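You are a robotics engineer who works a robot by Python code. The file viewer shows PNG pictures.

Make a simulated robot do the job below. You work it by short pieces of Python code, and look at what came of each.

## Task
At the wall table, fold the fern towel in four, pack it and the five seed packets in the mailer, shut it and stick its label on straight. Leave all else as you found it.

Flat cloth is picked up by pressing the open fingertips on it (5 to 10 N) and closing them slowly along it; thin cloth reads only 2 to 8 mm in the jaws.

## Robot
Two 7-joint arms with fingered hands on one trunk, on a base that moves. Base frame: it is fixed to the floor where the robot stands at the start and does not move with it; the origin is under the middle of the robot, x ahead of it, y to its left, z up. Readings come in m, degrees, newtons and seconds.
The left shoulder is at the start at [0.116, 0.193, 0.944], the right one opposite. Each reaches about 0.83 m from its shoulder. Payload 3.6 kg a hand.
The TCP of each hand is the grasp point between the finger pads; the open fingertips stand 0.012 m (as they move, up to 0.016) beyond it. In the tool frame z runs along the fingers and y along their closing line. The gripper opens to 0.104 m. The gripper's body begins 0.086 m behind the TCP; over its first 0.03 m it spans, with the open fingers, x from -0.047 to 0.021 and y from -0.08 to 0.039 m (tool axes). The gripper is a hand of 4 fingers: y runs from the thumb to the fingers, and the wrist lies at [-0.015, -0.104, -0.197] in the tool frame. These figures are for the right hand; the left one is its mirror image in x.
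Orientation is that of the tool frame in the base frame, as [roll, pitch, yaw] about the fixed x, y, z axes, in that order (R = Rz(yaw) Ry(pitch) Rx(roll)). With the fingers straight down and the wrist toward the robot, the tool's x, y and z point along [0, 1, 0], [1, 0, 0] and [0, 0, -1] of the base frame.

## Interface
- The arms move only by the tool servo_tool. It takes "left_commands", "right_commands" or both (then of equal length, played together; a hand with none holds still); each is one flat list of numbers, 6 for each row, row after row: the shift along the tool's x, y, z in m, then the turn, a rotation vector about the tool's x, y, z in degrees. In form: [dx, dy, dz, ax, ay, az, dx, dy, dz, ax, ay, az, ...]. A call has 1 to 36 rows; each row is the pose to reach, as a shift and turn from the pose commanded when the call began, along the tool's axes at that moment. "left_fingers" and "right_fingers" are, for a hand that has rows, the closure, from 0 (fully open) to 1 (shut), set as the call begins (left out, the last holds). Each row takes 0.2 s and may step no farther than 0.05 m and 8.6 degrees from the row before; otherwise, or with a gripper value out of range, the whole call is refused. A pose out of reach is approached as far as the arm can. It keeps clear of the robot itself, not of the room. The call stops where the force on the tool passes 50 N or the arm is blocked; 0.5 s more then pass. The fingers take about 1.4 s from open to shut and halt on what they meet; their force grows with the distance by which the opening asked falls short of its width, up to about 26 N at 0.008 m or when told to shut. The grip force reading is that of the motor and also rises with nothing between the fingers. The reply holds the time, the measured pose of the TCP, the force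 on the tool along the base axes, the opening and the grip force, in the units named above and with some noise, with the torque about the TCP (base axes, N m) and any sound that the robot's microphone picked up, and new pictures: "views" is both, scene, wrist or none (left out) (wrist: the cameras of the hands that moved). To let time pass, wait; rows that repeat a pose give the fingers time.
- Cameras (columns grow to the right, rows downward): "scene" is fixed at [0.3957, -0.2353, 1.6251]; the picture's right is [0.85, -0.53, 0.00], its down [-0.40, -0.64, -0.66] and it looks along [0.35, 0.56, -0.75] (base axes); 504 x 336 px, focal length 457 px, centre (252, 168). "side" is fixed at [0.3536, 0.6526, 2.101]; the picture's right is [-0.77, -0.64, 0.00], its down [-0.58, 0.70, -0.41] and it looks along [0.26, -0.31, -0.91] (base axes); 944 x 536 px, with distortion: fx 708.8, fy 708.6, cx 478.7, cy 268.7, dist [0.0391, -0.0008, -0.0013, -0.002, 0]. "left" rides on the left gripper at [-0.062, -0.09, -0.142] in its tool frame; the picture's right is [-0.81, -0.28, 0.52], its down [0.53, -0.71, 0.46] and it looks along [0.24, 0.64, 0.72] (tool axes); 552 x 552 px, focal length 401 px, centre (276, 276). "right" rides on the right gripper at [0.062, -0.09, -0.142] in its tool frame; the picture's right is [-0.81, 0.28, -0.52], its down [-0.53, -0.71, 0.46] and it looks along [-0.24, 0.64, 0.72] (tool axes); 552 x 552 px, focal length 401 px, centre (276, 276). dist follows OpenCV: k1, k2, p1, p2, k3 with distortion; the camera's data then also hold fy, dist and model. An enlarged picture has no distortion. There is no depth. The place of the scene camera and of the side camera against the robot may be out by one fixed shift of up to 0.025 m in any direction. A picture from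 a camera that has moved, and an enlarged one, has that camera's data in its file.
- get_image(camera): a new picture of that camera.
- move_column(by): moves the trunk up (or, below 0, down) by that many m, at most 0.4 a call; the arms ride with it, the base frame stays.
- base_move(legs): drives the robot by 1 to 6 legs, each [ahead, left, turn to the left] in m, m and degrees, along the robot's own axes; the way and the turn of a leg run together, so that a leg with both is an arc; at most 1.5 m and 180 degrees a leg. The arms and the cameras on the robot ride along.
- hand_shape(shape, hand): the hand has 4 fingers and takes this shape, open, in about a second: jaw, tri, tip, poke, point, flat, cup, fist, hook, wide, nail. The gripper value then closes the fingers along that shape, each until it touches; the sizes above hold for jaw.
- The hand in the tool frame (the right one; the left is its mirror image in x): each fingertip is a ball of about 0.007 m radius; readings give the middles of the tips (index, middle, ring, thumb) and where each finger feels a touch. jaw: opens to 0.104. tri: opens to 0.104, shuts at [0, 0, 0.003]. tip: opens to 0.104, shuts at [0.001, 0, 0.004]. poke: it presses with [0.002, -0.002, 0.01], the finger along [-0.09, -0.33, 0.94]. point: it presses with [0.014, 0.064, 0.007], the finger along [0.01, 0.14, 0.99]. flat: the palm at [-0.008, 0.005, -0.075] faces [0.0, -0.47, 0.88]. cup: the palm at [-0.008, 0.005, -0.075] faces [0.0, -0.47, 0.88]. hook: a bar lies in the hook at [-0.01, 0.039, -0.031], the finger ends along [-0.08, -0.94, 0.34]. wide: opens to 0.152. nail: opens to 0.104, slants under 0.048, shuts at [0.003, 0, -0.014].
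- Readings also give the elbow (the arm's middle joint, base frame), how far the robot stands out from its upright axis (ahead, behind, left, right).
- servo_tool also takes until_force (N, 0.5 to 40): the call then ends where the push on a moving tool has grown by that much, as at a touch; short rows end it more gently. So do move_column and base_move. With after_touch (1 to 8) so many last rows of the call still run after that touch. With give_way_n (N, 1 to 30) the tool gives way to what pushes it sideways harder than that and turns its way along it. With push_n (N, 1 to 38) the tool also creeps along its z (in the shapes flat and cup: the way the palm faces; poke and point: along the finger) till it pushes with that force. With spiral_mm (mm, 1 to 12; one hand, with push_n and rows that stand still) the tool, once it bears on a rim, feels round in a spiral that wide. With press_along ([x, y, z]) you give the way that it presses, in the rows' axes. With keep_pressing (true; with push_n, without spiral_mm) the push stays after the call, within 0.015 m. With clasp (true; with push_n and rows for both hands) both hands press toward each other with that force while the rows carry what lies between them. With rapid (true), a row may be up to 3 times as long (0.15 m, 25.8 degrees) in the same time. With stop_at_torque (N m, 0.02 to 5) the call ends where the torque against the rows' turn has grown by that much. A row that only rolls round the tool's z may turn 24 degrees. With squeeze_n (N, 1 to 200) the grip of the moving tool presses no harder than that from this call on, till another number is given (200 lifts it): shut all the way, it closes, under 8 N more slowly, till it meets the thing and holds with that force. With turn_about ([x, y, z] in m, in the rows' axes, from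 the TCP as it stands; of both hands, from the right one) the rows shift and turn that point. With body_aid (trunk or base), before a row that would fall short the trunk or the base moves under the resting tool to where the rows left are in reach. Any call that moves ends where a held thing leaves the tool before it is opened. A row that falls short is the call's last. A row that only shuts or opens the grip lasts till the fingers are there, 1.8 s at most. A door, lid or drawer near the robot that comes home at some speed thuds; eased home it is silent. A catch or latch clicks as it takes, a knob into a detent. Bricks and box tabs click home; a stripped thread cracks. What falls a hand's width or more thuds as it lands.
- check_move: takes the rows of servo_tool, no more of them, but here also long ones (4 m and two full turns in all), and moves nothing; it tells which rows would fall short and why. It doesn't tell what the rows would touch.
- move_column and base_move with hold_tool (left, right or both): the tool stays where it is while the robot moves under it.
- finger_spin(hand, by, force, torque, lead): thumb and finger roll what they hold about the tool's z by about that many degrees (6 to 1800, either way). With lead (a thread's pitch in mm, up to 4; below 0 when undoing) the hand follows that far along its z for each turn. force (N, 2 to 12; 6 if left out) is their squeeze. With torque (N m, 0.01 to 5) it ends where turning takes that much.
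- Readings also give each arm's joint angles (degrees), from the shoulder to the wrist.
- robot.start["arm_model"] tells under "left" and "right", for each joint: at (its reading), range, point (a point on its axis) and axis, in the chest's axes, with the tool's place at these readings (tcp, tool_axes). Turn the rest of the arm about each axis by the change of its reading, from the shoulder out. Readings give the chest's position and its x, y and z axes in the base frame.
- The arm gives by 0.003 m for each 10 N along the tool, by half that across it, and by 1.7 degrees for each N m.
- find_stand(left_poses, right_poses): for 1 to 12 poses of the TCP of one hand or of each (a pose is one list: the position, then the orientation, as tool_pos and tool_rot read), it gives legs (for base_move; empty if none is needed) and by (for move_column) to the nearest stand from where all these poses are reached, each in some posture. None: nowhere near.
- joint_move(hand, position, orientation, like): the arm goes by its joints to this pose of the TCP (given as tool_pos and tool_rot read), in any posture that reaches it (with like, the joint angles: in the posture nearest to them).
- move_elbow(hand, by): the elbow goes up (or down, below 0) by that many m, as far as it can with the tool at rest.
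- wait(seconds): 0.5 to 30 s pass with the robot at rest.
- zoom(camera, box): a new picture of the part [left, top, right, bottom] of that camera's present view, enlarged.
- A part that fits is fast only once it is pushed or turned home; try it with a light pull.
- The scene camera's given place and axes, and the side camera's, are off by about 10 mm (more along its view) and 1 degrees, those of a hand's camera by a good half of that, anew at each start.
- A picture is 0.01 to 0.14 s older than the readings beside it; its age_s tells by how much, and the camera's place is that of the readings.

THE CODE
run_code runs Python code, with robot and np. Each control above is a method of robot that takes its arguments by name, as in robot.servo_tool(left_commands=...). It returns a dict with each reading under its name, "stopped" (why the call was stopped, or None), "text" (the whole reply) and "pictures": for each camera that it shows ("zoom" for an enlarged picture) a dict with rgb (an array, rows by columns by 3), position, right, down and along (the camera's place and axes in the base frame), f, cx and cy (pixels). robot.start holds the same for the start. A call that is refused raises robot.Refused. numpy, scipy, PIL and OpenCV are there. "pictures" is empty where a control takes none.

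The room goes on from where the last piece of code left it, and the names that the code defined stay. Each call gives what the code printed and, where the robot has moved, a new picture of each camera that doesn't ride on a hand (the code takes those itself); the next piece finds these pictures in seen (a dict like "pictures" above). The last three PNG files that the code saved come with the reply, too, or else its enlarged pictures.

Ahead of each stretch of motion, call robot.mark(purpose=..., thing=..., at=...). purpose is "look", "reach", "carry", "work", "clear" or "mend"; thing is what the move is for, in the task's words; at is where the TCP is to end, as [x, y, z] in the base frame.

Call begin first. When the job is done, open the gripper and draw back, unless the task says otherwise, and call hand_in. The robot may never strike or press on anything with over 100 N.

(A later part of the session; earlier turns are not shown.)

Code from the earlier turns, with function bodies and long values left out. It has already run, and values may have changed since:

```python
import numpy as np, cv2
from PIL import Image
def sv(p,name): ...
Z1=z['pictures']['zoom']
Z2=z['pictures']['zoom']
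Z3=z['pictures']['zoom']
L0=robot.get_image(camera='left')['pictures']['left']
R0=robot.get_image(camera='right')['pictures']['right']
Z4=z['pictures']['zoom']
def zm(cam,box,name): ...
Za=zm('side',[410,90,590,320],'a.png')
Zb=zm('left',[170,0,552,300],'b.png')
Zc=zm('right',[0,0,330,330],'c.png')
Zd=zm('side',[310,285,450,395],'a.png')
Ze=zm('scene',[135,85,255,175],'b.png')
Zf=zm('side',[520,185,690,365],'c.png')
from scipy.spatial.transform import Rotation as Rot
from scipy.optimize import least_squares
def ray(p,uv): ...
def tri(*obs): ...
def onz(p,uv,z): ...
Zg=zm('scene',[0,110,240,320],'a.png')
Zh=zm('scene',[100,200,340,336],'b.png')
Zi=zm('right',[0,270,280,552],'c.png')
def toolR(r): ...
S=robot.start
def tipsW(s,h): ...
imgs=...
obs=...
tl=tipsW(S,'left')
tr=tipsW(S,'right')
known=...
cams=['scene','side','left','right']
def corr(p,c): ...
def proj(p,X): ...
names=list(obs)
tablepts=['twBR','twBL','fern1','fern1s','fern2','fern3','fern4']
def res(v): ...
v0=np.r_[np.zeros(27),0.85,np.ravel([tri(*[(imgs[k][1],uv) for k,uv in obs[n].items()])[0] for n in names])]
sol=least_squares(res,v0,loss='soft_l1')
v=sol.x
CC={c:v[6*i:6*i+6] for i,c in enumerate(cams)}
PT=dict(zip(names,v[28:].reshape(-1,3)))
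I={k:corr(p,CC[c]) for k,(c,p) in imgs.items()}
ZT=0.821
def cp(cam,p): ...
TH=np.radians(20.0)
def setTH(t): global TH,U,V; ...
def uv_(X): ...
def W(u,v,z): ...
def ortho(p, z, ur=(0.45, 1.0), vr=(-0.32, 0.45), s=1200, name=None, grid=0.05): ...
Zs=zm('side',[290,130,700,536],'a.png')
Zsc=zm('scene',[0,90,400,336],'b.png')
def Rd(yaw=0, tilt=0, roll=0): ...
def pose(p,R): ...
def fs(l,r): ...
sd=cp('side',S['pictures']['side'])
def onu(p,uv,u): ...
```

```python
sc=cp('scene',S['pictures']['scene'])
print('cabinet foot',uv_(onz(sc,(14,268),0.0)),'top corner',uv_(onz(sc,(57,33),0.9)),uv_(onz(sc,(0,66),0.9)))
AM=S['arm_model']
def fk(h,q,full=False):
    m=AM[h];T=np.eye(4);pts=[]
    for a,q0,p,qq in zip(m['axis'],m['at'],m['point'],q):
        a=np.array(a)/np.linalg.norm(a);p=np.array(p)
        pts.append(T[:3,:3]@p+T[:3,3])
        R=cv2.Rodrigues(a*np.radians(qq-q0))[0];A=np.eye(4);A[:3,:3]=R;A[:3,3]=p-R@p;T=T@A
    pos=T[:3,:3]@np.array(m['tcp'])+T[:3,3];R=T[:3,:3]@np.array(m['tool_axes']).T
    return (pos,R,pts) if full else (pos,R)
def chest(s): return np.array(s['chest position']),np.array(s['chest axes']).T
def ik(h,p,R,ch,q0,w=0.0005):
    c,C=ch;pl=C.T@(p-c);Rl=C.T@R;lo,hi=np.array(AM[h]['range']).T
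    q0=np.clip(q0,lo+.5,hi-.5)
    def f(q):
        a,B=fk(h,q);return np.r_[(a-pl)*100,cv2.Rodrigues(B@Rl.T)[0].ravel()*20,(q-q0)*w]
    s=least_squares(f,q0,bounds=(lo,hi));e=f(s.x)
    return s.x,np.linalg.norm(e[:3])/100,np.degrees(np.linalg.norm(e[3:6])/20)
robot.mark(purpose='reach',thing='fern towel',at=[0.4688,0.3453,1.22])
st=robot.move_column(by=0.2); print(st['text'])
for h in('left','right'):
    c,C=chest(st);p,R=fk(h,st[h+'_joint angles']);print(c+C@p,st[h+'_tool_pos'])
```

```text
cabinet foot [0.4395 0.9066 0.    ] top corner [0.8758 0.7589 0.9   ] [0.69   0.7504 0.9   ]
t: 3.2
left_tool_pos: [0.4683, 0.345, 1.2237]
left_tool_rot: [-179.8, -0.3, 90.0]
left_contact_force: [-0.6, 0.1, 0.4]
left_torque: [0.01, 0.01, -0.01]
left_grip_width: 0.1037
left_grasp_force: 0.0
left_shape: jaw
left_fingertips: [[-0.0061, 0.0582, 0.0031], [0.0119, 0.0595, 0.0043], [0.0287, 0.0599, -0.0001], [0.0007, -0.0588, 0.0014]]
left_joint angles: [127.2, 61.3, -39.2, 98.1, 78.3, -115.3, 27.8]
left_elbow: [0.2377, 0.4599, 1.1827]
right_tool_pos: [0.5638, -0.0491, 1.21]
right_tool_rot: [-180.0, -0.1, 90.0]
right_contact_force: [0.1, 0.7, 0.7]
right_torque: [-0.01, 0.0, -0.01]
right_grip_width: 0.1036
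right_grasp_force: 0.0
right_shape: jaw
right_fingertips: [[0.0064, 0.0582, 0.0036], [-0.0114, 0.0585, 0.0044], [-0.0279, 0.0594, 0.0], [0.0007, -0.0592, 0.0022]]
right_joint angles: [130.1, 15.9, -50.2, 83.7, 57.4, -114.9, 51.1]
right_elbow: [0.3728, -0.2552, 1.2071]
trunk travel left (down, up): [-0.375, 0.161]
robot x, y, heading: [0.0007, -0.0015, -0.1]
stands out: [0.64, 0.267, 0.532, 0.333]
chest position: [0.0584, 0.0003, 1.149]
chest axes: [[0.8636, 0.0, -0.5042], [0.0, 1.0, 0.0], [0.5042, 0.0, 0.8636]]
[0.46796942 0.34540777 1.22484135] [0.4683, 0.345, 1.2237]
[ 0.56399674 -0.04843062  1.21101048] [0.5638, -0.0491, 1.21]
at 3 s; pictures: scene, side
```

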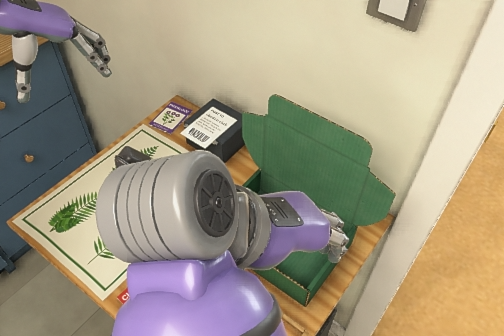

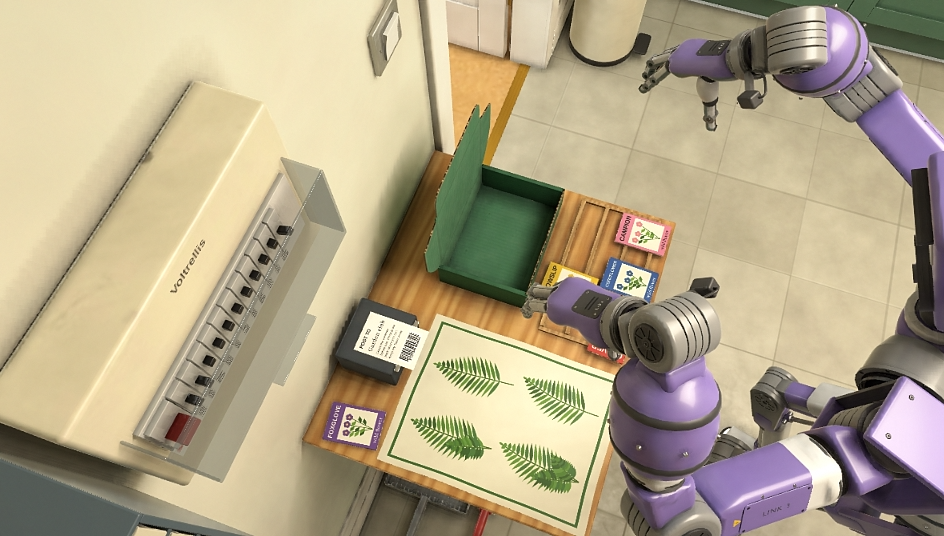

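```python
sd2=cp('side',seen['side'])
for z in (0.1,0.3,0.45,0.6): print(z,onz(sd2,(755,385),z),onz(sd2,(718,440),z))
def chest_at(u0,v0,hd=20):
    Rz=Rot.from_euler('z',hd,degrees=True).as_matrix()
    return W(u0,v0,0)+Rz@np.array([0.058,0,1.149]),Rz@np.array([[0.8636,0,-0.5042],[0,1,0],[0.5042,0,0.8636]]).T
qn={'left':np.array([60,30,-20,80,20,-60,0.]),'right':np.array([60,30,-20,80,20,-60,0.])}
tests=[('left',.79,.345,.833,(0,)),('right',.79,.11,.833,(10,)),('left',.62,.345,1.0,(0,20)),('left',.45,.345,.84,(0,30)),('right',.45,.11,.84,(10,30)),('left',.875,.325,.833,(-80,)),('right',.485,-.215,.84,(90,)),('right',.75,-.1,.86,(0,)),('left',.82,.175,.895,(0,80)),('left',.70,-.11,.9,(0,70)),('right',.8,-.25,1.0,(45,45))]
for u0,v0 in [(.15,.2),(.2,.2),(.2,.1),(.25,.15)]:
    print(u0,v0)
    for h,u,v_,z,a in tests:
        q,e,er=ik(h,W(u,v_,z),Rd(*a),chest_at(u0,v0),qn[h])
        c,C=chest_at(u0,v0);pts=fk(h,q,True)[2]
        print('  ',h,u,v_,z,a,q.round(0),round(e,3),round(er,1),'elbow',uv_(c+C@pts[3]).round(2))
```

```text
0.1 [ 0.1061 -0.2431  0.1   ] [ 0.104  -0.0425  0.1   ]
0.3 [ 0.1319 -0.1524  0.3   ] [0.1301 0.0281 0.3   ]
0.45 [ 0.1512 -0.0844  0.45  ] [0.1496 0.081  0.45  ]
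0.6 [ 0.1706 -0.0165  0.6   ] [0.1691 0.1339 0.6   ]
0.15 0.2
   left 0.79 0.345 0.833 (0,) [ 75.  24. -38.  87.  24. -80.  33.] 0.0 0.0 elbow [0.45 0.5  0.95]
   right 0.79 0.11 0.833 (10,) [ 80.  22. -45.  85.  30. -76.  30.] 0.0 0.0 elbow [ 0.46 -0.09  0.96]
   left 0.62 0.345 1.0 (0, 20) [  74.   40.  -34.  144.   25. -108.   54.] 0.006 1.5 elbow [0.42 0.58 0.97]
   left 0.45 0.345 0.84 (0, 30) [-33. -23.  -2. 144.  61. -16. -77.] 0.029 8.2 elbow [-0.02  0.27  0.98]
   right 0.45 0.11 0.84 (10, 30) [  52.   49. -104.  144.  -64.  -93.   88.] 0.027 7.3 elbow [ 0.3  -0.21  0.93]
   left 0.875 0.325 0.833 (-80,) [105.   5. -23.  11.  60. -73. -87.] 0.025 7.6 elbow [0.53 0.41 1.08]
   right 0.485 -0.215 0.84 (90,) [  57.   96.  -51.   98.  133.  -69. -103.] 0.0 0.0 elbow [ 0.24 -0.31  1.16]
   right 0.75 -0.1 0.86 (0,) [ 62.  33. -10.  96.  31. -85.  12.] 0.0 0.0 elbow [ 0.39 -0.16  0.93]
   left 0.82 0.175 0.895 (0, 80) [ 70.   8. -70.  67. -86. -66. 118.] 0.0 0.0 elbow [0.43 0.41 0.9 ]
   left 0.7 -0.11 0.9 (0, 70) [ 75. -23. -90.  56. -62. -76. 101.] 0.03 8.8 elbow [0.42 0.24 0.94]
   right 0.8 -0.25 1.0 (45, 45) [104.  41.  26.  11.  67. -90. -91.] 0.002 0.7 elbow [ 0.45 -0.21  1.1 ]
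0.2 0.2
   left 0.79 0.345 0.833 (0,) [ 67.  26. -33. 101.  21. -86.  35.] 0.0 0.0 elbow [0.47 0.51 0.92]
   right 0.79 0.11 0.833 (10,) [ 69.  22. -37.  99.  23. -84.  30.] 0.0 0.0 elbow [ 0.48 -0.09  0.92]
   left 0.62 0.345 1.0 (0, 20) [ 170.   45. -134.  144.   54.  -67.  106.] 0.032 8.9 elbow [0.44 0.6  1.31]
   left 0.45 0.345 0.84 (0, 30) [ -45.   -5.   -9.  144. -164.   -7.  154.] 0.027 8.5 elbow [-0.02  0.36  1.03]
   right 0.45 0.11 0.84 (10, 30) [ -43.   -2.  -17.  144. -164.   -2.  146.] 0.026 7.8 elbow [-0.01  0.03  1.02]
   left 0.875 0.325 0.833 (-80,) [105.   4.  -9.  11.  47. -81. -87.] 0.002 0.7 elbow [0.58 0.41 1.08]
   right 0.485 -0.215 0.84 (90,) [  74.  104.  -73.  106.  134.  -65. -107.] 0.0 0.0 elbow [ 0.25 -0.3   1.18]
   right 0.75 -0.1 0.86 (0,) [ 54.  43. -12. 108.  37. -84.  21.] 0.0 0.0 elbow [ 0.4  -0.2   0.94]
   left 0.82 0.175 0.895 (0, 80) [ 62.  11. -68.  79. -89. -66. 111.] 0.0 0.0 elbow [0.45 0.43 0.88]
   left 0.7 -0.11 0.9 (0, 70) [ 68. -23. -90.  62. -68. -80.  96.] 0.025 7.8 elbow [0.45 0.24 0.92]
   right 0.8 -0.25 1.0 (45, 45) [ 76.  48.  10.  47. 104. -85. -74.] 0.0 0.0 elbow [ 0.44 -0.23  1.02]
0.2 0.1
   left 0.79 0.345 0.833 (0,) [ 59.  27. -14. 100.  24. -85.  17.] 0.0 0.0 elbow [0.43 0.43 0.91]
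   right 0.79 0.11 0.833 (10,) [ 81.  15. -56.  91.  23. -83.  46.] 0.0 0.0 elbow [ 0.52 -0.15  0.96]
   left 0.62 0.345 1.0 (0, 20) [ 46.  62.   4. 144.  52. -88.  44.] 0.026 7.4 elbow [0.34 0.57 1.01]
   left 0.45 0.345 0.84 (0, 30) [ -47.   16.   16.  144. -149.   -6.  172.] 0.023 7.1 elbow [-0.01  0.39  1.05]
   right 0.45 0.11 0.84 (10, 30) [ 12.  24. -78. 144. -71. -78.  55.] 0.002 0.6 elbow [ 0.19 -0.2   0.86]
   left 0.875 0.325 0.833 (-80,) [105.  14. -16.  11.  56. -84. -94.] 0.008 2.7 elbow [0.58 0.36 1.08]
   right 0.485 -0.215 0.84 (90,) [ 68. 102. -66. 124. 125. -52. -88.] 0.0 0.0 elbow [ 0.26 -0.4   1.18]
   right 0.75 -0.1 0.86 (0,) [ 58.  28. -18. 113.  23. -94.  26.] 0.0 0.0 elbow [ 0.43 -0.23  0.9 ]
   left 0.82 0.175 0.895 (0, 80) [ 33. -12.  -6.  89.   1.  24. -14.] 0.0 0.0 elbow [0.32 0.22 0.84]
   left 0.7 -0.11 0.9 (0, 70) [ 60. -14. -81.  74. -80. -81.  90.] 0.0 0.0 elbow [0.42 0.19 0.88]
   right 0.8 -0.25 1.0 (45, 45) [ 59.  57.  -7.  77. 124. -57. -65.] 0.0 0.0 elbow [ 0.38 -0.35  1.  ]
0.25 0.15
   left 0.79 0.345 0.833 (0,) [ 54.  29. -19. 114.  21. -90.  27.] 0.0 0.0 elbow [0.46 0.48 0.89]
   right 0.79 0.11 0.833 (10,) [ 72.  23. -50. 108.  22. -88.  44.] 0.0 0.0 elbow [ 0.54 -0.15  0.93]
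   left 0.62 0.345 1.0 (0, 20) [  73.   56.  -18.  144.   60. -106.   54.] 0.054 16.7 elbow [0.47 0.6  1.02]
   left 0.45 0.345 0.84 (0, 30) [-56.  34. -10. 144.  65.  38. -57.] 0.022 7.1 elbow [0.07 0.51 1.09]
   right 0.45 0.11 0.84 (10, 30) [ 15.  38. -94. 144. -86. -87.  70.] 0.012 3.6 elbow [ 0.25 -0.21  0.88]
   left 0.875 0.325 0.833 (-80,) [ 87.  22. -27.  53.  70. -89. -70.] 0.0 0.0 elbow [0.58 0.45 1.  ]
   right 0.485 -0.215 0.84 (90,) [  83.  111.  -85.  122.  129.  -57. -102.] 0.0 0.0 elbow [ 0.26 -0.34  1.19]
   right 0.75 -0.1 0.86 (0,) [ 46.  34.  -7. 123.  28. -95.  22.] 0.0 0.0 elbow [ 0.43 -0.21  0.9 ]
   left 0.82 0.175 0.895 (0, 80) [ 57.  23. -69.  95. -88. -70. 107.] 0.0 0.0 elbow [0.47 0.44 0.88]
   left 0.7 -0.11 0.9 (0, 70) [ 60. -23. -90.  66. -77. -90.  91.] 0.001 0.2 elbow [0.46 0.19 0.9 ]
   right 0.8 -0.25 1.0 (45, 45) [ 45.  67.  -0.  78. 139. -59. -73.] 0.0 0.0 elbow [ 0.38 -0.33  1.03]
at 3 s; pictures: none, as the robot has not moved
```

```python
def leg_to(st,u0,v0,hd):
    x,y,h=st['robot x, y, heading'];d=W(u0,v0,0)[:2]-[x,y];h=np.radians(h);th=np.radians(hd)-h
    d=np.array([[np.cos(h),np.sin(h)],[-np.sin(h),np.cos(h)]])@d
    if abs(th)>1e-3:
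        M=np.array([[np.sin(th),-(1-np.cos(th))],[1-np.cos(th),np.sin(th)]])/th; d=np.linalg.solve(M,d)
    return [float(d[0]),float(d[1]),float(np.degrees(th))]
for u0 in (0.04,0.07):
  for h,u,v_,z,a in [('left',.78,.345,.833,(0,)),('right',.78,.105,.833,(0,)),('left',.62,.345,.96,(0,25)),('left',.47,.345,.85,(0,50)),('right',.47,.105,.85,(0,50))]:
    q,e,er=ik(h,W(u,v_,z),Rd(*a),chest_at(u0,.22),qn[h]);c,C=chest_at(u0,.22);pts=fk(h,q,True)[2]
    print(u0,h,u,v_,z,a,q.round(0),round(e,3),round(er,1),'elbow',uv_(c+C@pts[3]).round(2))
lg=leg_to(st,0.06,0.22,20);print(lg)
robot.mark(purpose='reach',thing='fern towel',at=W(.53,.565,1.22).tolist())
st=robot.base_move(legs=[lg]);print(st['text'])
```

```text
0.04 left 0.78 0.345 0.833 (0,) [ 95.  12. -50.  47.  33. -62.  28.] 0.0 0.0 elbow [0.4  0.46 1.02]
0.04 right 0.78 0.105 0.833 (0,) [ 95.  11. -49.  47.  31. -62.  28.] 0.0 0.0 elbow [ 0.4  -0.01  1.02]
0.04 left 0.62 0.345 0.96 (0, 25) [ 62.  22. -27. 124.   4. -87.  34.] 0.0 0.0 elbow [0.29 0.52 0.9 ]
0.04 left 0.47 0.345 0.85 (0, 50) [ -3.   1. -13. 135. -39. -19.  32.] 0.0 0.0 elbow [-0.03  0.41  0.86]
0.04 right 0.47 0.105 0.85 (0, 50) [ -3.  -2. -13. 135. -37. -17.  28.] 0.0 0.0 elbow [-0.03  0.04  0.86]
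0.07 left 0.78 0.345 0.833 (0,) [ 89.  17. -48.  62.  30. -68.  32.] 0.0 0.0 elbow [0.42 0.48 1.  ]
0.07 right 0.78 0.105 0.833 (0,) [ 90.  17. -50.  62.  30. -68.  34.] 0.0 0.0 elbow [ 0.42 -0.04  1.  ]
0.07 left 0.62 0.345 0.96 (0, 25) [ 63.  29. -32. 131.   6. -91.  42.] 0.0 0.0 elbow [0.32 0.55 0.92]
0.07 left 0.47 0.345 0.85 (0, 50) [ -9.   1. -13. 138. -47. -15.  39.] 0.0 0.0 elbow [-0.03  0.41  0.88]
0.07 right 0.47 0.105 0.85 (0, 50) [ -9.   3. -16. 138. -55. -18.  46.] 0.0 0.0 elbow [-0.03  0.02  0.88]
[0.02036165937178521, 0.22987005464591023, 20.1]
t: 6.1
left_tool_pos: [0.3021, 0.7131, 1.2245]
left_tool_rot: [179.9, 0.0, 110.1]
left_contact_force: [0.5, 0.5, 0.7]
left_torque: [-0.01, 0.02, -0.01]
left_grip_width: 0.1037
left_grasp_force: 0.1
left_shape: jaw
left_fingertips: [[-0.0061, 0.0582, 0.0031], [0.0119, 0.0595, 0.0043], [0.0287, 0.0599, -0.0001], [0.0007, -0.0588, 0.0014]]
left_joint angles: [127.0, 61.4, -39.1, 98.2, 78.3, -114.9, 27.9]
left_elbow: [0.0457, 0.739, 1.1825]
right_tool_pos: [0.5233, 0.3768, 1.2107]
right_tool_rot: [-179.9, 0.1, 110.0]
right_contact_force: [-0.6, 1.1, 0.1]
right_torque: [0.01, 0.02, -0.01]
right_grip_width: 0.1036
right_grasp_force: 0.1
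right_shape: jaw
right_fingertips: [[0.0064, 0.0582, 0.0036], [-0.0114, 0.0585, 0.0044], [-0.0279, 0.0594, 0.0], [0.0007, -0.0592, 0.0022]]
right_joint angles: [130.0, 16.0, -50.2, 84.0, 57.5, -115.0, 51.3]
right_elbow: [0.4193, 0.1166, 1.2088]
trunk travel left (down, up): [-0.373, 0.164]
robot x, y, heading: [-0.017, 0.2287, 20.0]
stands out: [0.639, 0.267, 0.533, 0.333]
chest position: [0.0356, 0.2493, 1.1491]
chest axes: [[0.8115, 0.2963, -0.5037], [-0.3432, 0.9393, -0.0004], [0.4729, 0.1732, 0.8639]]
at 6 s; pictures: scene, side
```

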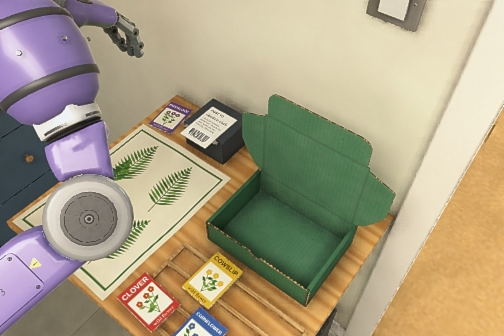

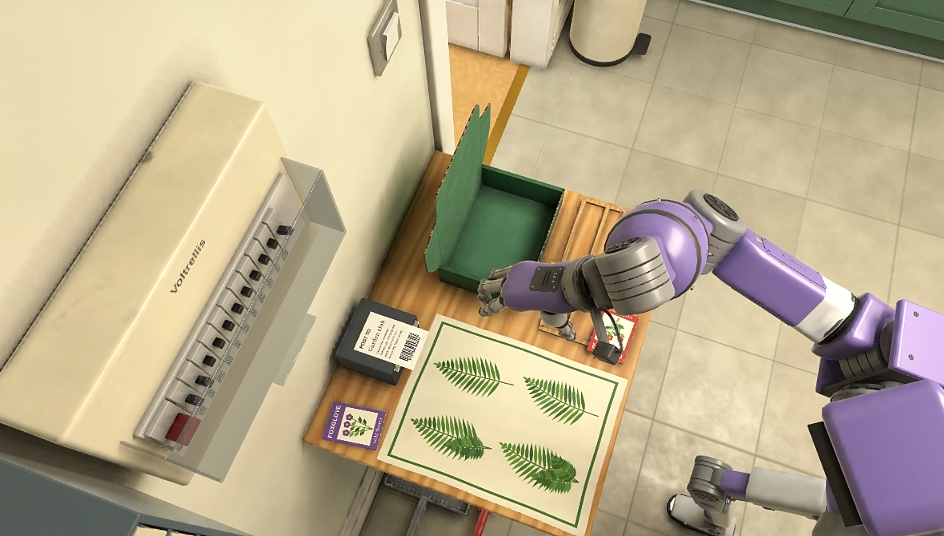

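```python
from scipy.spatial.transform import Slerp
from scipy.interpolate import PchipInterpolator
def cur(h): return np.array(st[h+'_tool_pos']),toolR(st[h+'_tool_rot'])
def path_fn(p0,R0,wps,vs,rs):
    P=[p0]+[np.array(w[0],float) for w in wps];Rs=[R0]+[w[1] for w in wps]
    d=[max(np.linalg.norm(P[i+1]-P[i])/vs,np.degrees(Rot.from_matrix(Rs[i].T@Rs[i+1]).magnitude())/rs,1e-3) for i in range(len(wps))]
    return P,Rs,np.array(d)
def mkrows(tg,vs=0.035,rs=6.5,ease=True,smooth=True,start=None,n=None):
    D={};c0={}
    for h,w in tg.items():
        c0[h]=start[h] if start and h in start else cur(h);D[h]=path_fn(*c0[h],w,vs,rs)
    same=len({len(w) for w in tg.values()})==1
    if same:
        dm=np.max([D[h][2] for h in D],0);D={h:(D[h][0],D[h][1],dm) for h in D}
    tot=max(D[h][2].sum() for h in D)
    N=n or int(np.ceil(tot+(1 if ease else 0)))
    while True:
        w=np.ones(N)
        if ease and N>=4: w[0]=w[-1]=0.5
        s=np.cumsum(w)/w.sum();out={};ok=True
        for h,(P,Rs,d) in D.items():
            t=np.r_[0,np.cumsum(d)]/d.sum();ss=np.clip(s,0,t[-1])
            pp=PchipInterpolator(t,np.array(P))(ss) if smooth and len(P)>2 else np.array([np.interp(ss,t,np.array(P)[:,k]) for k in range(3)]).T
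            RR=Slerp(t,Rot.from_matrix(np.array(Rs)))(ss);p0,R0=c0[h]
            rows=np.c_[(pp-p0)@R0,np.degrees((Rot.from_matrix(R0).inv()*RR).as_rotvec())]
            stp=np.linalg.norm(np.diff(np.r_[[p0],pp],axis=0),axis=1).max()
            allR=Rot.concatenate([Rot.from_matrix(R0[None]),RR]);sr=np.degrees((allR[:-1].inv()*allR[1:]).magnitude()).max()
            if stp>0.049 or sr>8.4: ok=False
            out[h]=rows
        if ok: return out
        N+=1
def show(o):
    if o.get('stopped'): print('STOPPED',o['stopped'])
    for h in('left','right'):
        R=toolR(o[h+'_tool_rot']);f=np.array(o[h+'_contact_force'])
        print(h[0],uv_(o[h+'_tool_pos']),'z',uv_(R[:,2]).round(2),'y',uv_(R[:,1]).round(2),'F',uv_(f).round(1),'w',o[h+'_grip_width'],'g',o[h+'_grasp_force'],'elb',uv_(o[h+'_elbow']).round(2),'q',np.round(o[h+'_joint angles']).astype(int).tolist())
    std=('t:','left_','right_','trunk','robot x','stands','chest')
    for l in o['text'].split('\n'):
        if not l.startswith(std) or 'touch' in l: print('  >',l)
def go(left=None,right=None,lf=None,rf=None,vs=0.035,rs=6.5,ease=True,smooth=True,n=None,hold=0,check=False,start=None,quiet=False,**kw):
    global st
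    tg={h:w for h,w in(('left',left),('right',right)) if w}
    rows=mkrows(tg,vs,rs,ease,smooth,start,n)
    a={}
    for h,r in rows.items():
        if hold: r=np.r_[r,np.repeat(r[-1:],hold,0)]
        a[h+'_commands']=[round(float(x),5) for x in r.ravel()]
    if check:
        o=robot.check_move(**a);print(len(r),'rows:',o['text']);return o
    if lf is not None:a['left_fingers']=lf
    if rf is not None:a['right_fingers']=rf
    st=robot.servo_tool(**a,**kw)
    if not quiet: show(st)
    return st
def still(hands,n=1,lf=None,rf=None,**kw):
    global st
    a={h+'_commands':[0.0]*(6*n) for h in hands}
    if lf is not None:a['left_fingers']=lf
    if rf is not None:a['right_fingers']=rf
    st=robot.servo_tool(**a,**kw);show(st);return st
def cl(w): return float(np.clip(1-w/0.104,0,1))
Lp=[(W(.70,.38,1.04),Rd(0)),(W(.765,.342,.915),Rd(0))];Rp=[(W(.71,.12,1.04),Rd(0)),(W(.765,.10,.915),Rd(0))]
o=go(Lp,Rp,check=True)
```

```text
15 rows: every row is in reach
left fingertips at the last pose, as now bent (base frame): [[0.658, 0.597, 0.912], [0.653, 0.613, 0.911], [0.648, 0.63, 0.915], [0.546, 0.563, 0.913]]
right fingertips at the last pose, as now bent (base frame): [[0.739, 0.382, 0.912], [0.746, 0.366, 0.911], [0.752, 0.35, 0.915], [0.632, 0.336, 0.913]]
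at 6 s; pictures: scene, side
```

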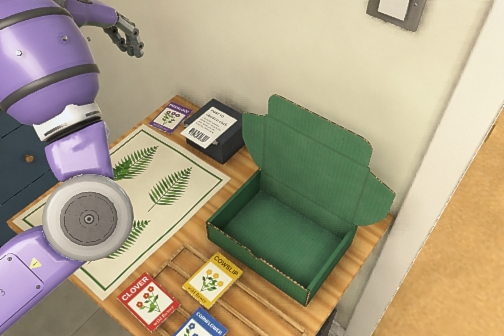

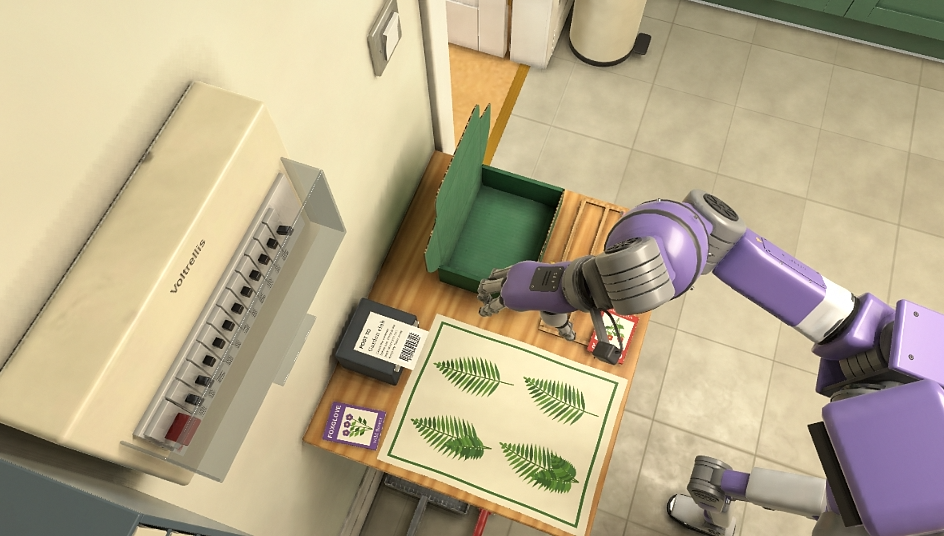

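```python
robot.mark(purpose='reach',thing='fern towel',at=W(.775,.342,.835).tolist())
go(Lp,Rp,lf=cl(.046),rf=cl(.046),views='wrist')
print(st['left_fingertips'],st['right_fingertips'])
L1=st['pictures']['left'];R1=st['pictures']['right']
def draw(p,pts,name=None,im=None,col=(255,0,0)):
    im=np.array(p['rgb']).astype(np.uint8).copy() if im is None else im
    for X in pts:
        u,v_=proj(p,X);cv2.circle(im,(int(round(u)),int(round(v_))),3,col,1)
    if name: Image.fromarray(im).save(name)
    return im
for h,p in(('left',L1),('right',R1)):
    draw(cp(h,p),list(PT.values())+list(tipsW(st,h)),h+'.png')
```

```text
l [0.765  0.344  0.9167] z [-0.  0. -1.] y [ 1. -0. -0.] F [ 0.1  0.8 -0.2] w 0.046 g 0.0 elb [0.43 0.52 1.08] q [107, 25, -71, 69, 49, -70, 43]
r [0.7691 0.1016 0.9147] z [-0.  0. -1.] y [ 1. -0. -0.] F [-0.2 -0.2  1. ] w 0.0457 g 0.0 elb [ 0.43 -0.07  1.07] q [106, 24, -68, 67, 48, -70, 41]
  > left joints allow a turn about the tool's z of: [60.0, -60.0]
  > right joints allow a turn about the tool's z of: [60.0, -60.0]
[[-0.0057, 0.0305, 0.0038], [0.0108, 0.0295, 0.004], [0.027, 0.0306, 0.0001], [0.0001, -0.0312, 0.0028]] [[0.0059, 0.0289, 0.0042], [-0.0111, 0.0301, 0.0042], [-0.0268, 0.0305, 0.0001], [-0.0007, -0.0311, 0.0029]]
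at 9 s; pictures: scene, side, left.png, right.png
```

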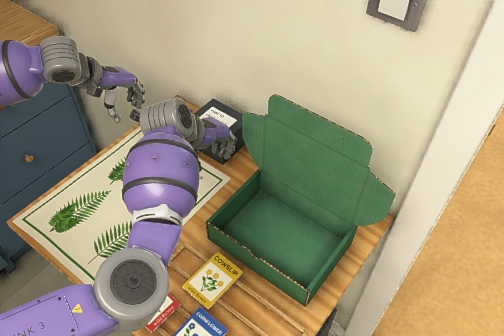

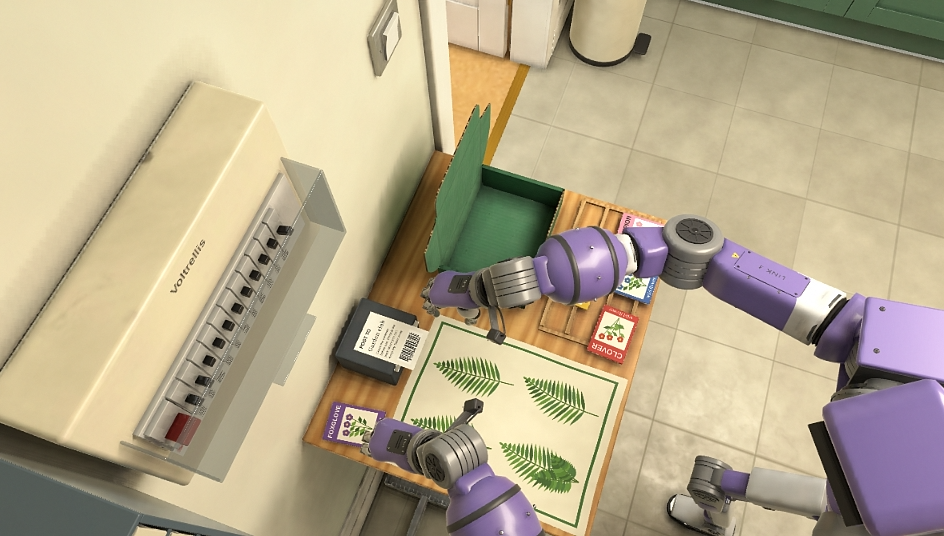

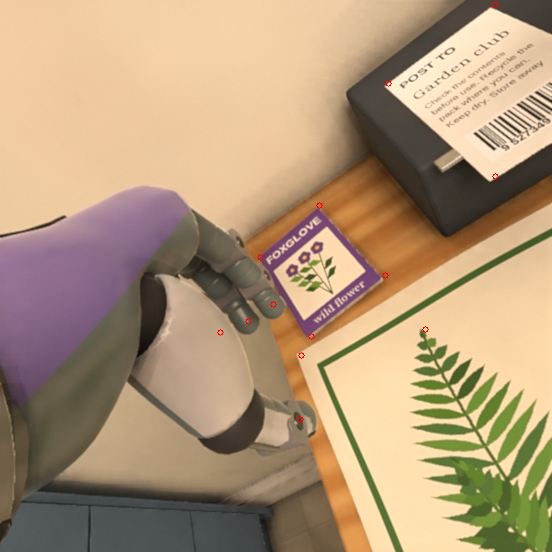

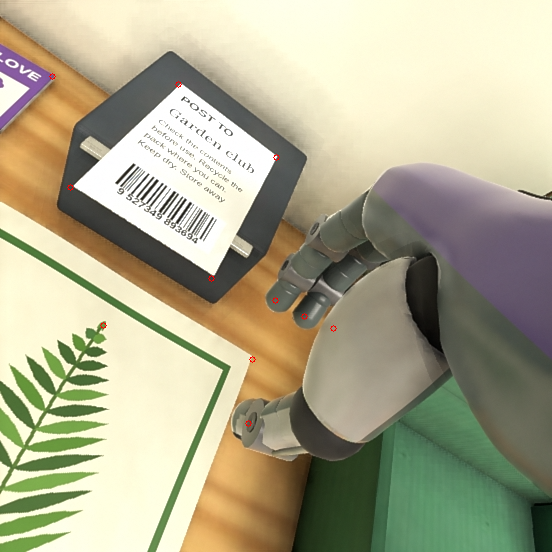

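```python
RT0={h:toolR(S[h+'_tool_rot']) for h in('left','right')}
CT={h:np.r_[RT0[h].T@CC[h][:3],RT0[h].T@CC[h][3:]] for h in RT0}
def cph(h,p,s=None):
    R=toolR((s or st)[h+'_tool_rot']);return corr(p,np.r_[R@CT[h][:3],R@CT[h][3:]])
Zfox=zm('left',[240,190,400,350],'a.png');Zfoxc=cph('left',Zfox)
L1c=cph('left',L1);R1c=cph('right',R1);st1=st
robot.mark(purpose='reach',thing='fern towel',at=W(.776,.342,.834).tolist())
go([(W(.776,.342,.842),Rd(0))],[(W(.776,.103,.842),Rd(0))],vs=0.025)
still(['left','right'],n=5,push_n=7,views='wrist')
print(st['text'])
for h in('left','right'): sv(st['pictures'][h],h+'.png')
```

```text
l [0.7751 0.3391 0.8405] z [ 0.  0. -1.] y [1. 0. 0.] F [ 0.7 -1.  -0.4] w 0.046 g 0.1 elb [0.42 0.5  1.05] q [101, 21, -72, 60, 45, -61, 42]
r [0.7752 0.1012 0.8408] z [ 0.01  0.01 -1.  ] y [1.   0.   0.01] F [ 0.7 -0.2  0.7] w 0.0457 g 0.0 elb [ 0.42 -0.06  1.04] q [100, 22, -71, 61, 45, -61, 42]
  > left joints allow a turn about the tool's z of: [50.0, -50.0]
  > right joints allow a turn about the tool's z of: [60.0, -50.0]
l [0.7743 0.3392 0.8329] z [ 0.01 -0.   -1.  ] y [1.   0.   0.01] F [-0.4 -0.3  6.3] w 0.0459 g 0.0 elb [0.42 0.5  1.04] q [100, 21, -72, 60, 44, -60, 43]
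r [0.7758 0.101  0.832 ] z [ 0.01  0.01 -1.  ] y [1.   0.   0.01] F [-0.2 -0.7  6.4] w 0.0459 g 0.1 elb [ 0.42 -0.06  1.04] q [100, 22, -71, 60, 44, -60, 42]
  > left joints allow a turn about the tool's z of: [50.0, -50.0]
  > right joints allow a turn about the tool's z of: [50.0, -50.0]
t: 12.4
left_tool_pos: [0.6116, 0.5836, 0.8329]
left_tool_rot: [179.5, 0.1, 110.1]
left_contact_force: [-0.3, -0.4, 6.3]
left_mean force: [-0.05, 0.05, 1.88]
left_torque: [0.07, -0.08, 0.0]
left_grip_width: 0.0459
left_grasp_force: 0.0
left_shape: jaw
left_fingertips: [[-0.0057, 0.0305, 0.0038], [0.0108, 0.0295, 0.004], [0.027, 0.0306, 0.0001], [0.0001, -0.0312, 0.0028]]
left_joint angles: [100.1, 20.9, -72.1, 59.5, 44.4, -59.6, 42.7]
left_elbow: [0.2233, 0.6121, 1.0447]
right_tool_pos: [0.6945, 0.3603, 0.832]
right_tool_rot: [179.5, -0.4, 110.1]
right_contact_force: [0.0, -0.7, 6.4]
right_mean force: [0.11, 0.0, 1.52]
right_torque: [-0.02, 0.07, -0.02]
right_grip_width: 0.0459
right_grasp_force: 0.1
right_shape: jaw
right_fingertips: [[0.0059, 0.0289, 0.0042], [-0.0111, 0.0301, 0.0042], [-0.0268, 0.0305, 0.0001], [-0.0007, -0.0311, 0.0029]]
right_joint angles: [99.5, 21.5, -71.0, 60.0, 44.1, -59.6, 42.1]
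right_elbow: [0.4157, 0.0867, 1.0408]
left joints allow a turn about the tool's z of: [50.0, -50.0]
right joints allow a turn about the tool's z of: [50.0, -50.0]
trunk travel left (down, up): [-0.373, 0.164]
robot x, y, heading: [-0.0171, 0.2289, 20.0]
stands out: [0.781, 0.268, 0.353, 0.357]
chest position: [0.033, 0.2487, 1.1486]
chest axes: [[0.8115, 0.2966, -0.5034], [-0.3433, 0.9392, 0.0], [0.4728, 0.1728, 0.8641]]
at 12 s; pictures: scene, side, a.png, left.png, right.png
```

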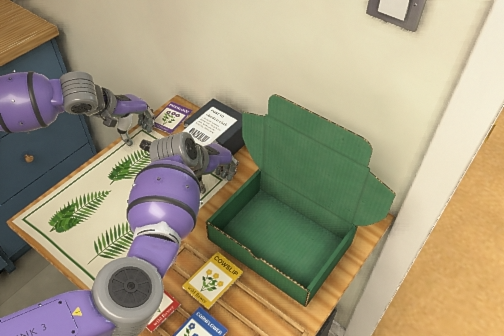

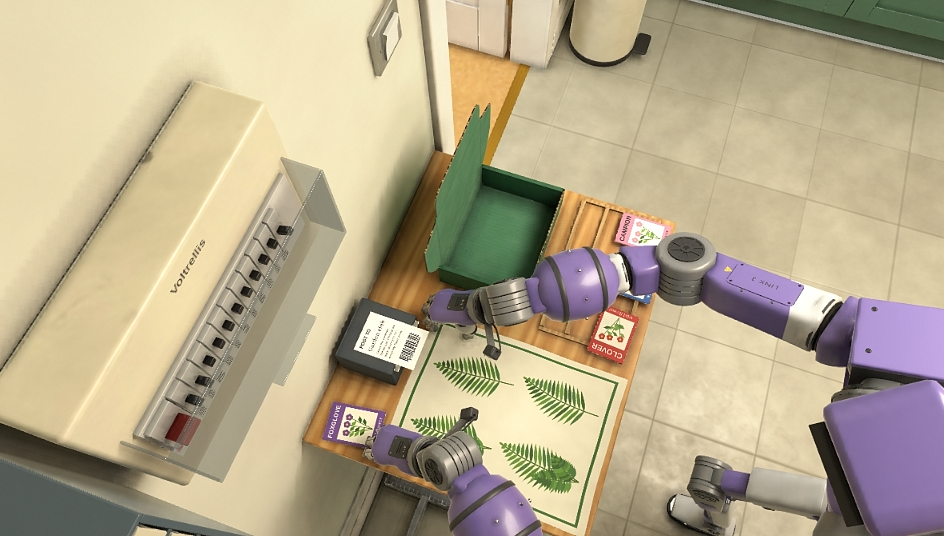

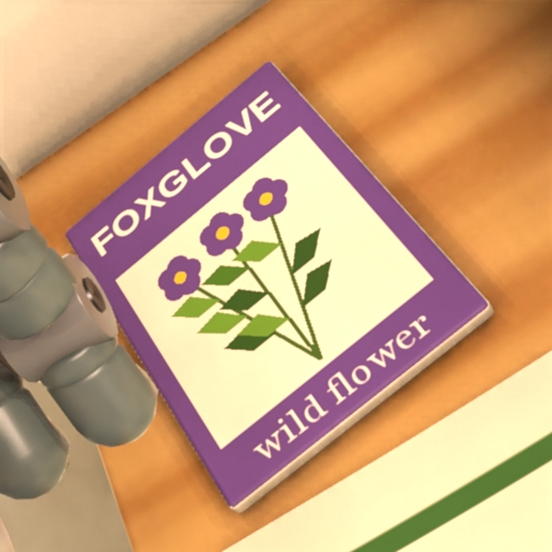

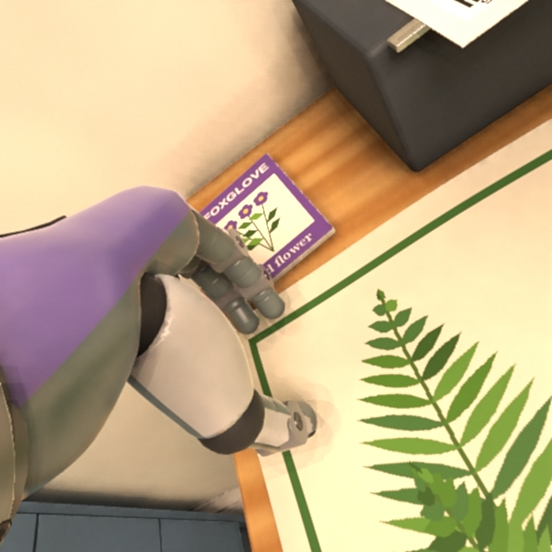

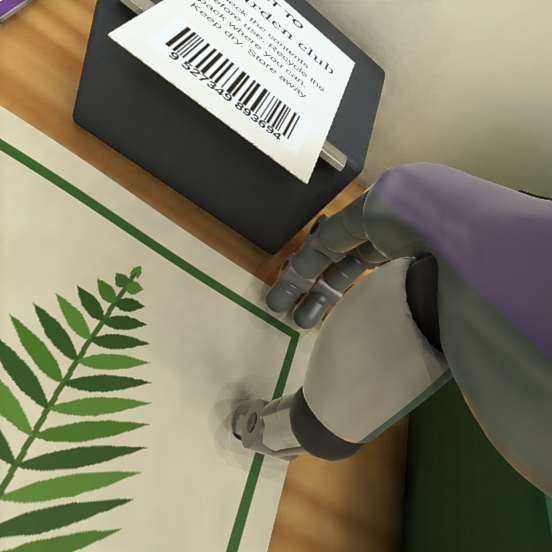

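```python
robot.mark(purpose='work',thing='fern towel',at=W(.775,.34,.833).tolist())
still(['left','right'],n=8,lf=1,rf=1,push_n=7,squeeze_n=7.5,views='wrist')
print(st['t'])
a=zm('left',[170,230,420,480],'left.png');b=zm('right',[130,230,380,480],'right.png')
```

```text
l [0.7746 0.3395 0.8338] z [ 0.01 -0.   -1.  ] y [1.   0.   0.01] F [ 1.2 -0.3  7. ] w 0.0003 g 0.1 elb [0.42 0.5  1.04] q [100, 21, -72, 59, 44, -60, 42]
r [0.7738 0.1033 0.8336] z [ 0.01  0.01 -1.  ] y [1.   0.   0.01] F [-1.7  0.8  8.8] w 0.0001 g 3.3 elb [ 0.42 -0.06  1.04] q [100, 21, -71, 60, 44, -60, 42]
  > left_touch: [-, -, -, [-0.0026, -0.0126, 0.0129]]
  > right_touch: [-, -, -, [0.0027, -0.0165, 0.0126]]
  > left joints allow a turn about the tool's z of: [50.0, -50.0]
  > right joints allow a turn about the tool's z of: [50.0, -50.0]
14.5
at 15 s; pictures: scene, side, left.png, right.png
```

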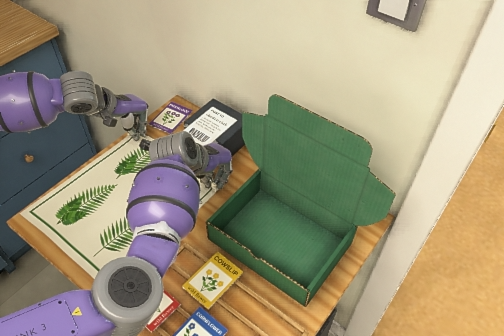

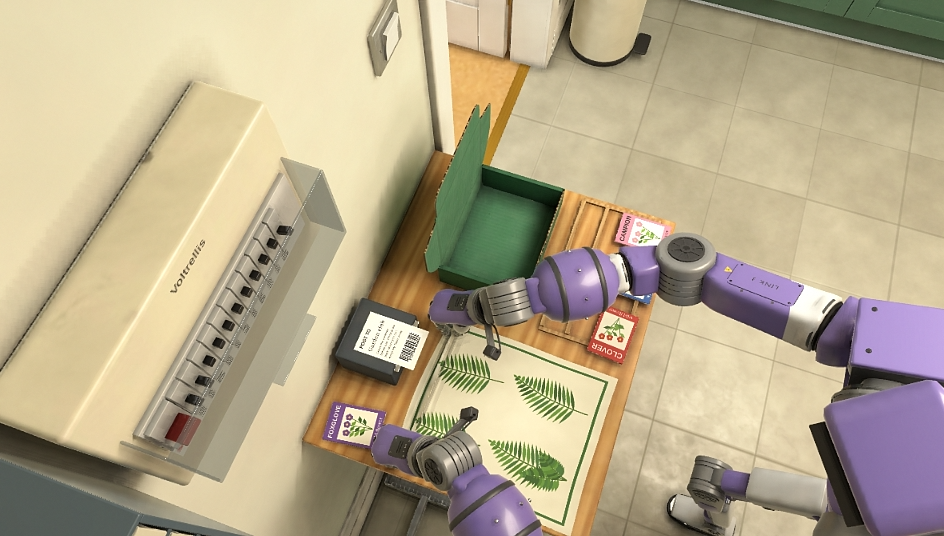

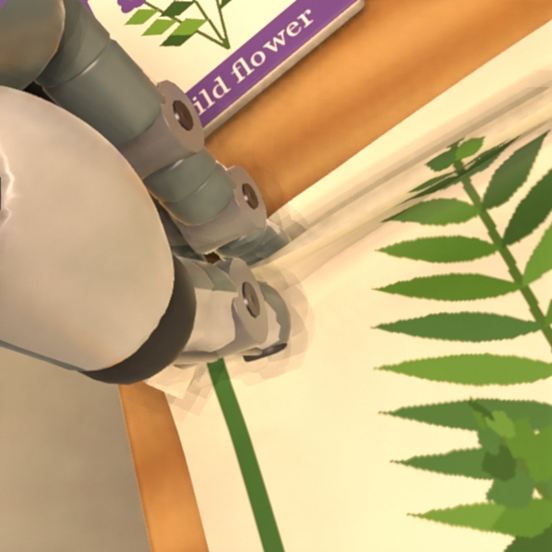

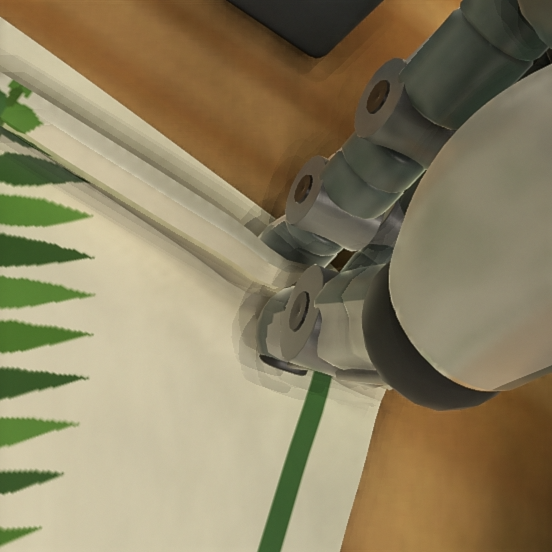

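```python
o=robot.get_image(camera='left');sv(o['pictures']['left'],'left.png');print(o['text'])
o=robot.get_image(camera='right');sv(o['pictures']['right'],'right.png')
def oside(z=ZT,ur=(0.40,0.88),vr=(0.0,0.42),name='a.png',s=1600,cam='side',grid=0.05):
    p0=cp(cam,S['pictures'][cam]);c=np.array([proj(p0,W(u,v_,z)) for u in ur for v_ in vr]);H,Wd=p0['rgb'].shape[:2]
    box=[int(max(0,c[:,0].min())),int(max(0,c[:,1].min())),int(min(Wd,c[:,0].max())),int(min(H,c[:,1].max()))]
    zz=cp(cam,robot.zoom(camera=cam,box=box)['pictures']['zoom']);ortho(zz,z,ur,vr,s,name,grid);return zz
zz=oside()
```

```text
taken
at 15 s; pictures: left.png, right.png, a.png
```

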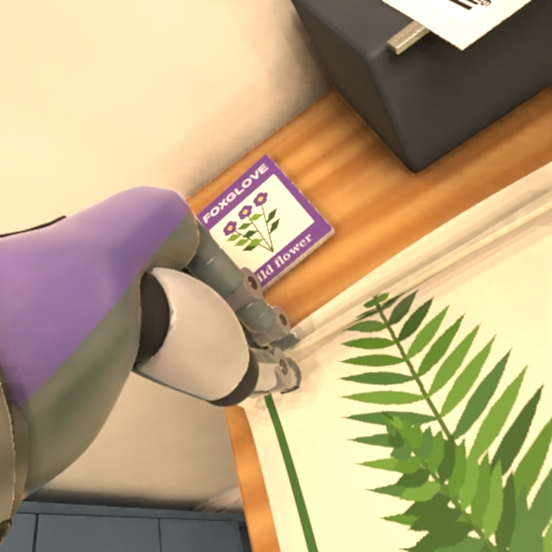

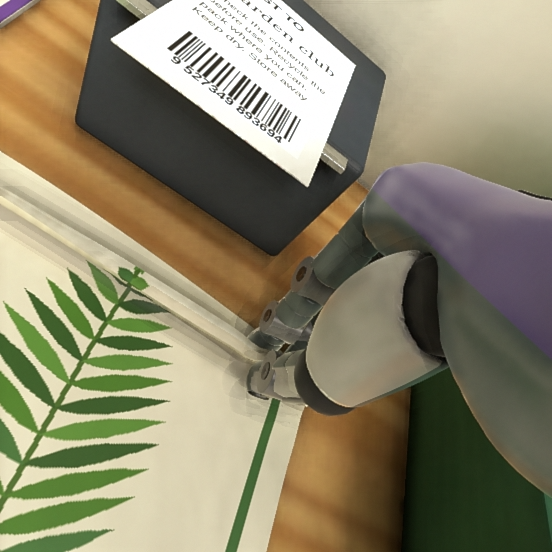

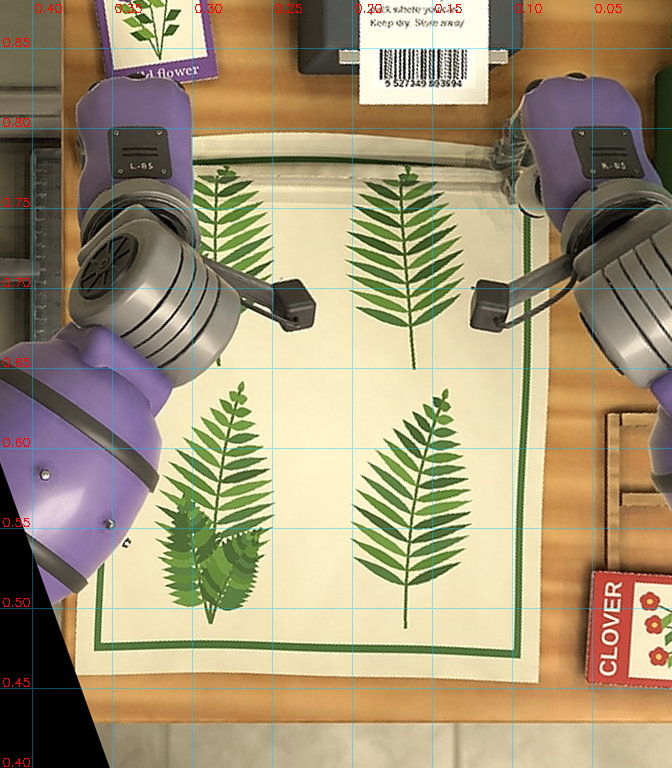

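```python
robot.mark(purpose='work',thing='fern towel',at=W(.52,.34,.86).tolist())
go([(W(.765,.3395,.865),Rd(0)),(W(.715,.3395,.915),Rd(0,5))],[(W(.765,.103,.865),Rd(0)),(W(.715,.103,.915),Rd(0,5))],vs=0.02,squeeze_n=15,views='wrist')
for h in('left','right'): sv(st['pictures'][h],h+'.png')
zz=oside()
```

```text
l [0.7157 0.3372 0.9106] z [ 0.08  0.   -1.  ] y [ 1.   -0.01  0.08] F [ 0.  -2.6 -0.3] w 0.0003 g 15.2 elb [0.4  0.56 1.06] q [102, 33, -71, 90, 42, -74, 55]
r [0.7158 0.1049 0.9095] z [ 0.09 -0.01 -1.  ] y [ 1.   -0.    0.09] F [-0.4  3.   0.6] w 0.0001 g 15.4 elb [ 0.4  -0.12  1.06] q [101, 33, -70, 90, 40, -74, 55]
  > left joints allow a turn about the tool's z of: [100.0, -100.0]
  > right joints allow a turn about the tool's z of: [100.0, -100.0]
at 18 s; pictures: scene, side, left.png, right.png, a.png
```

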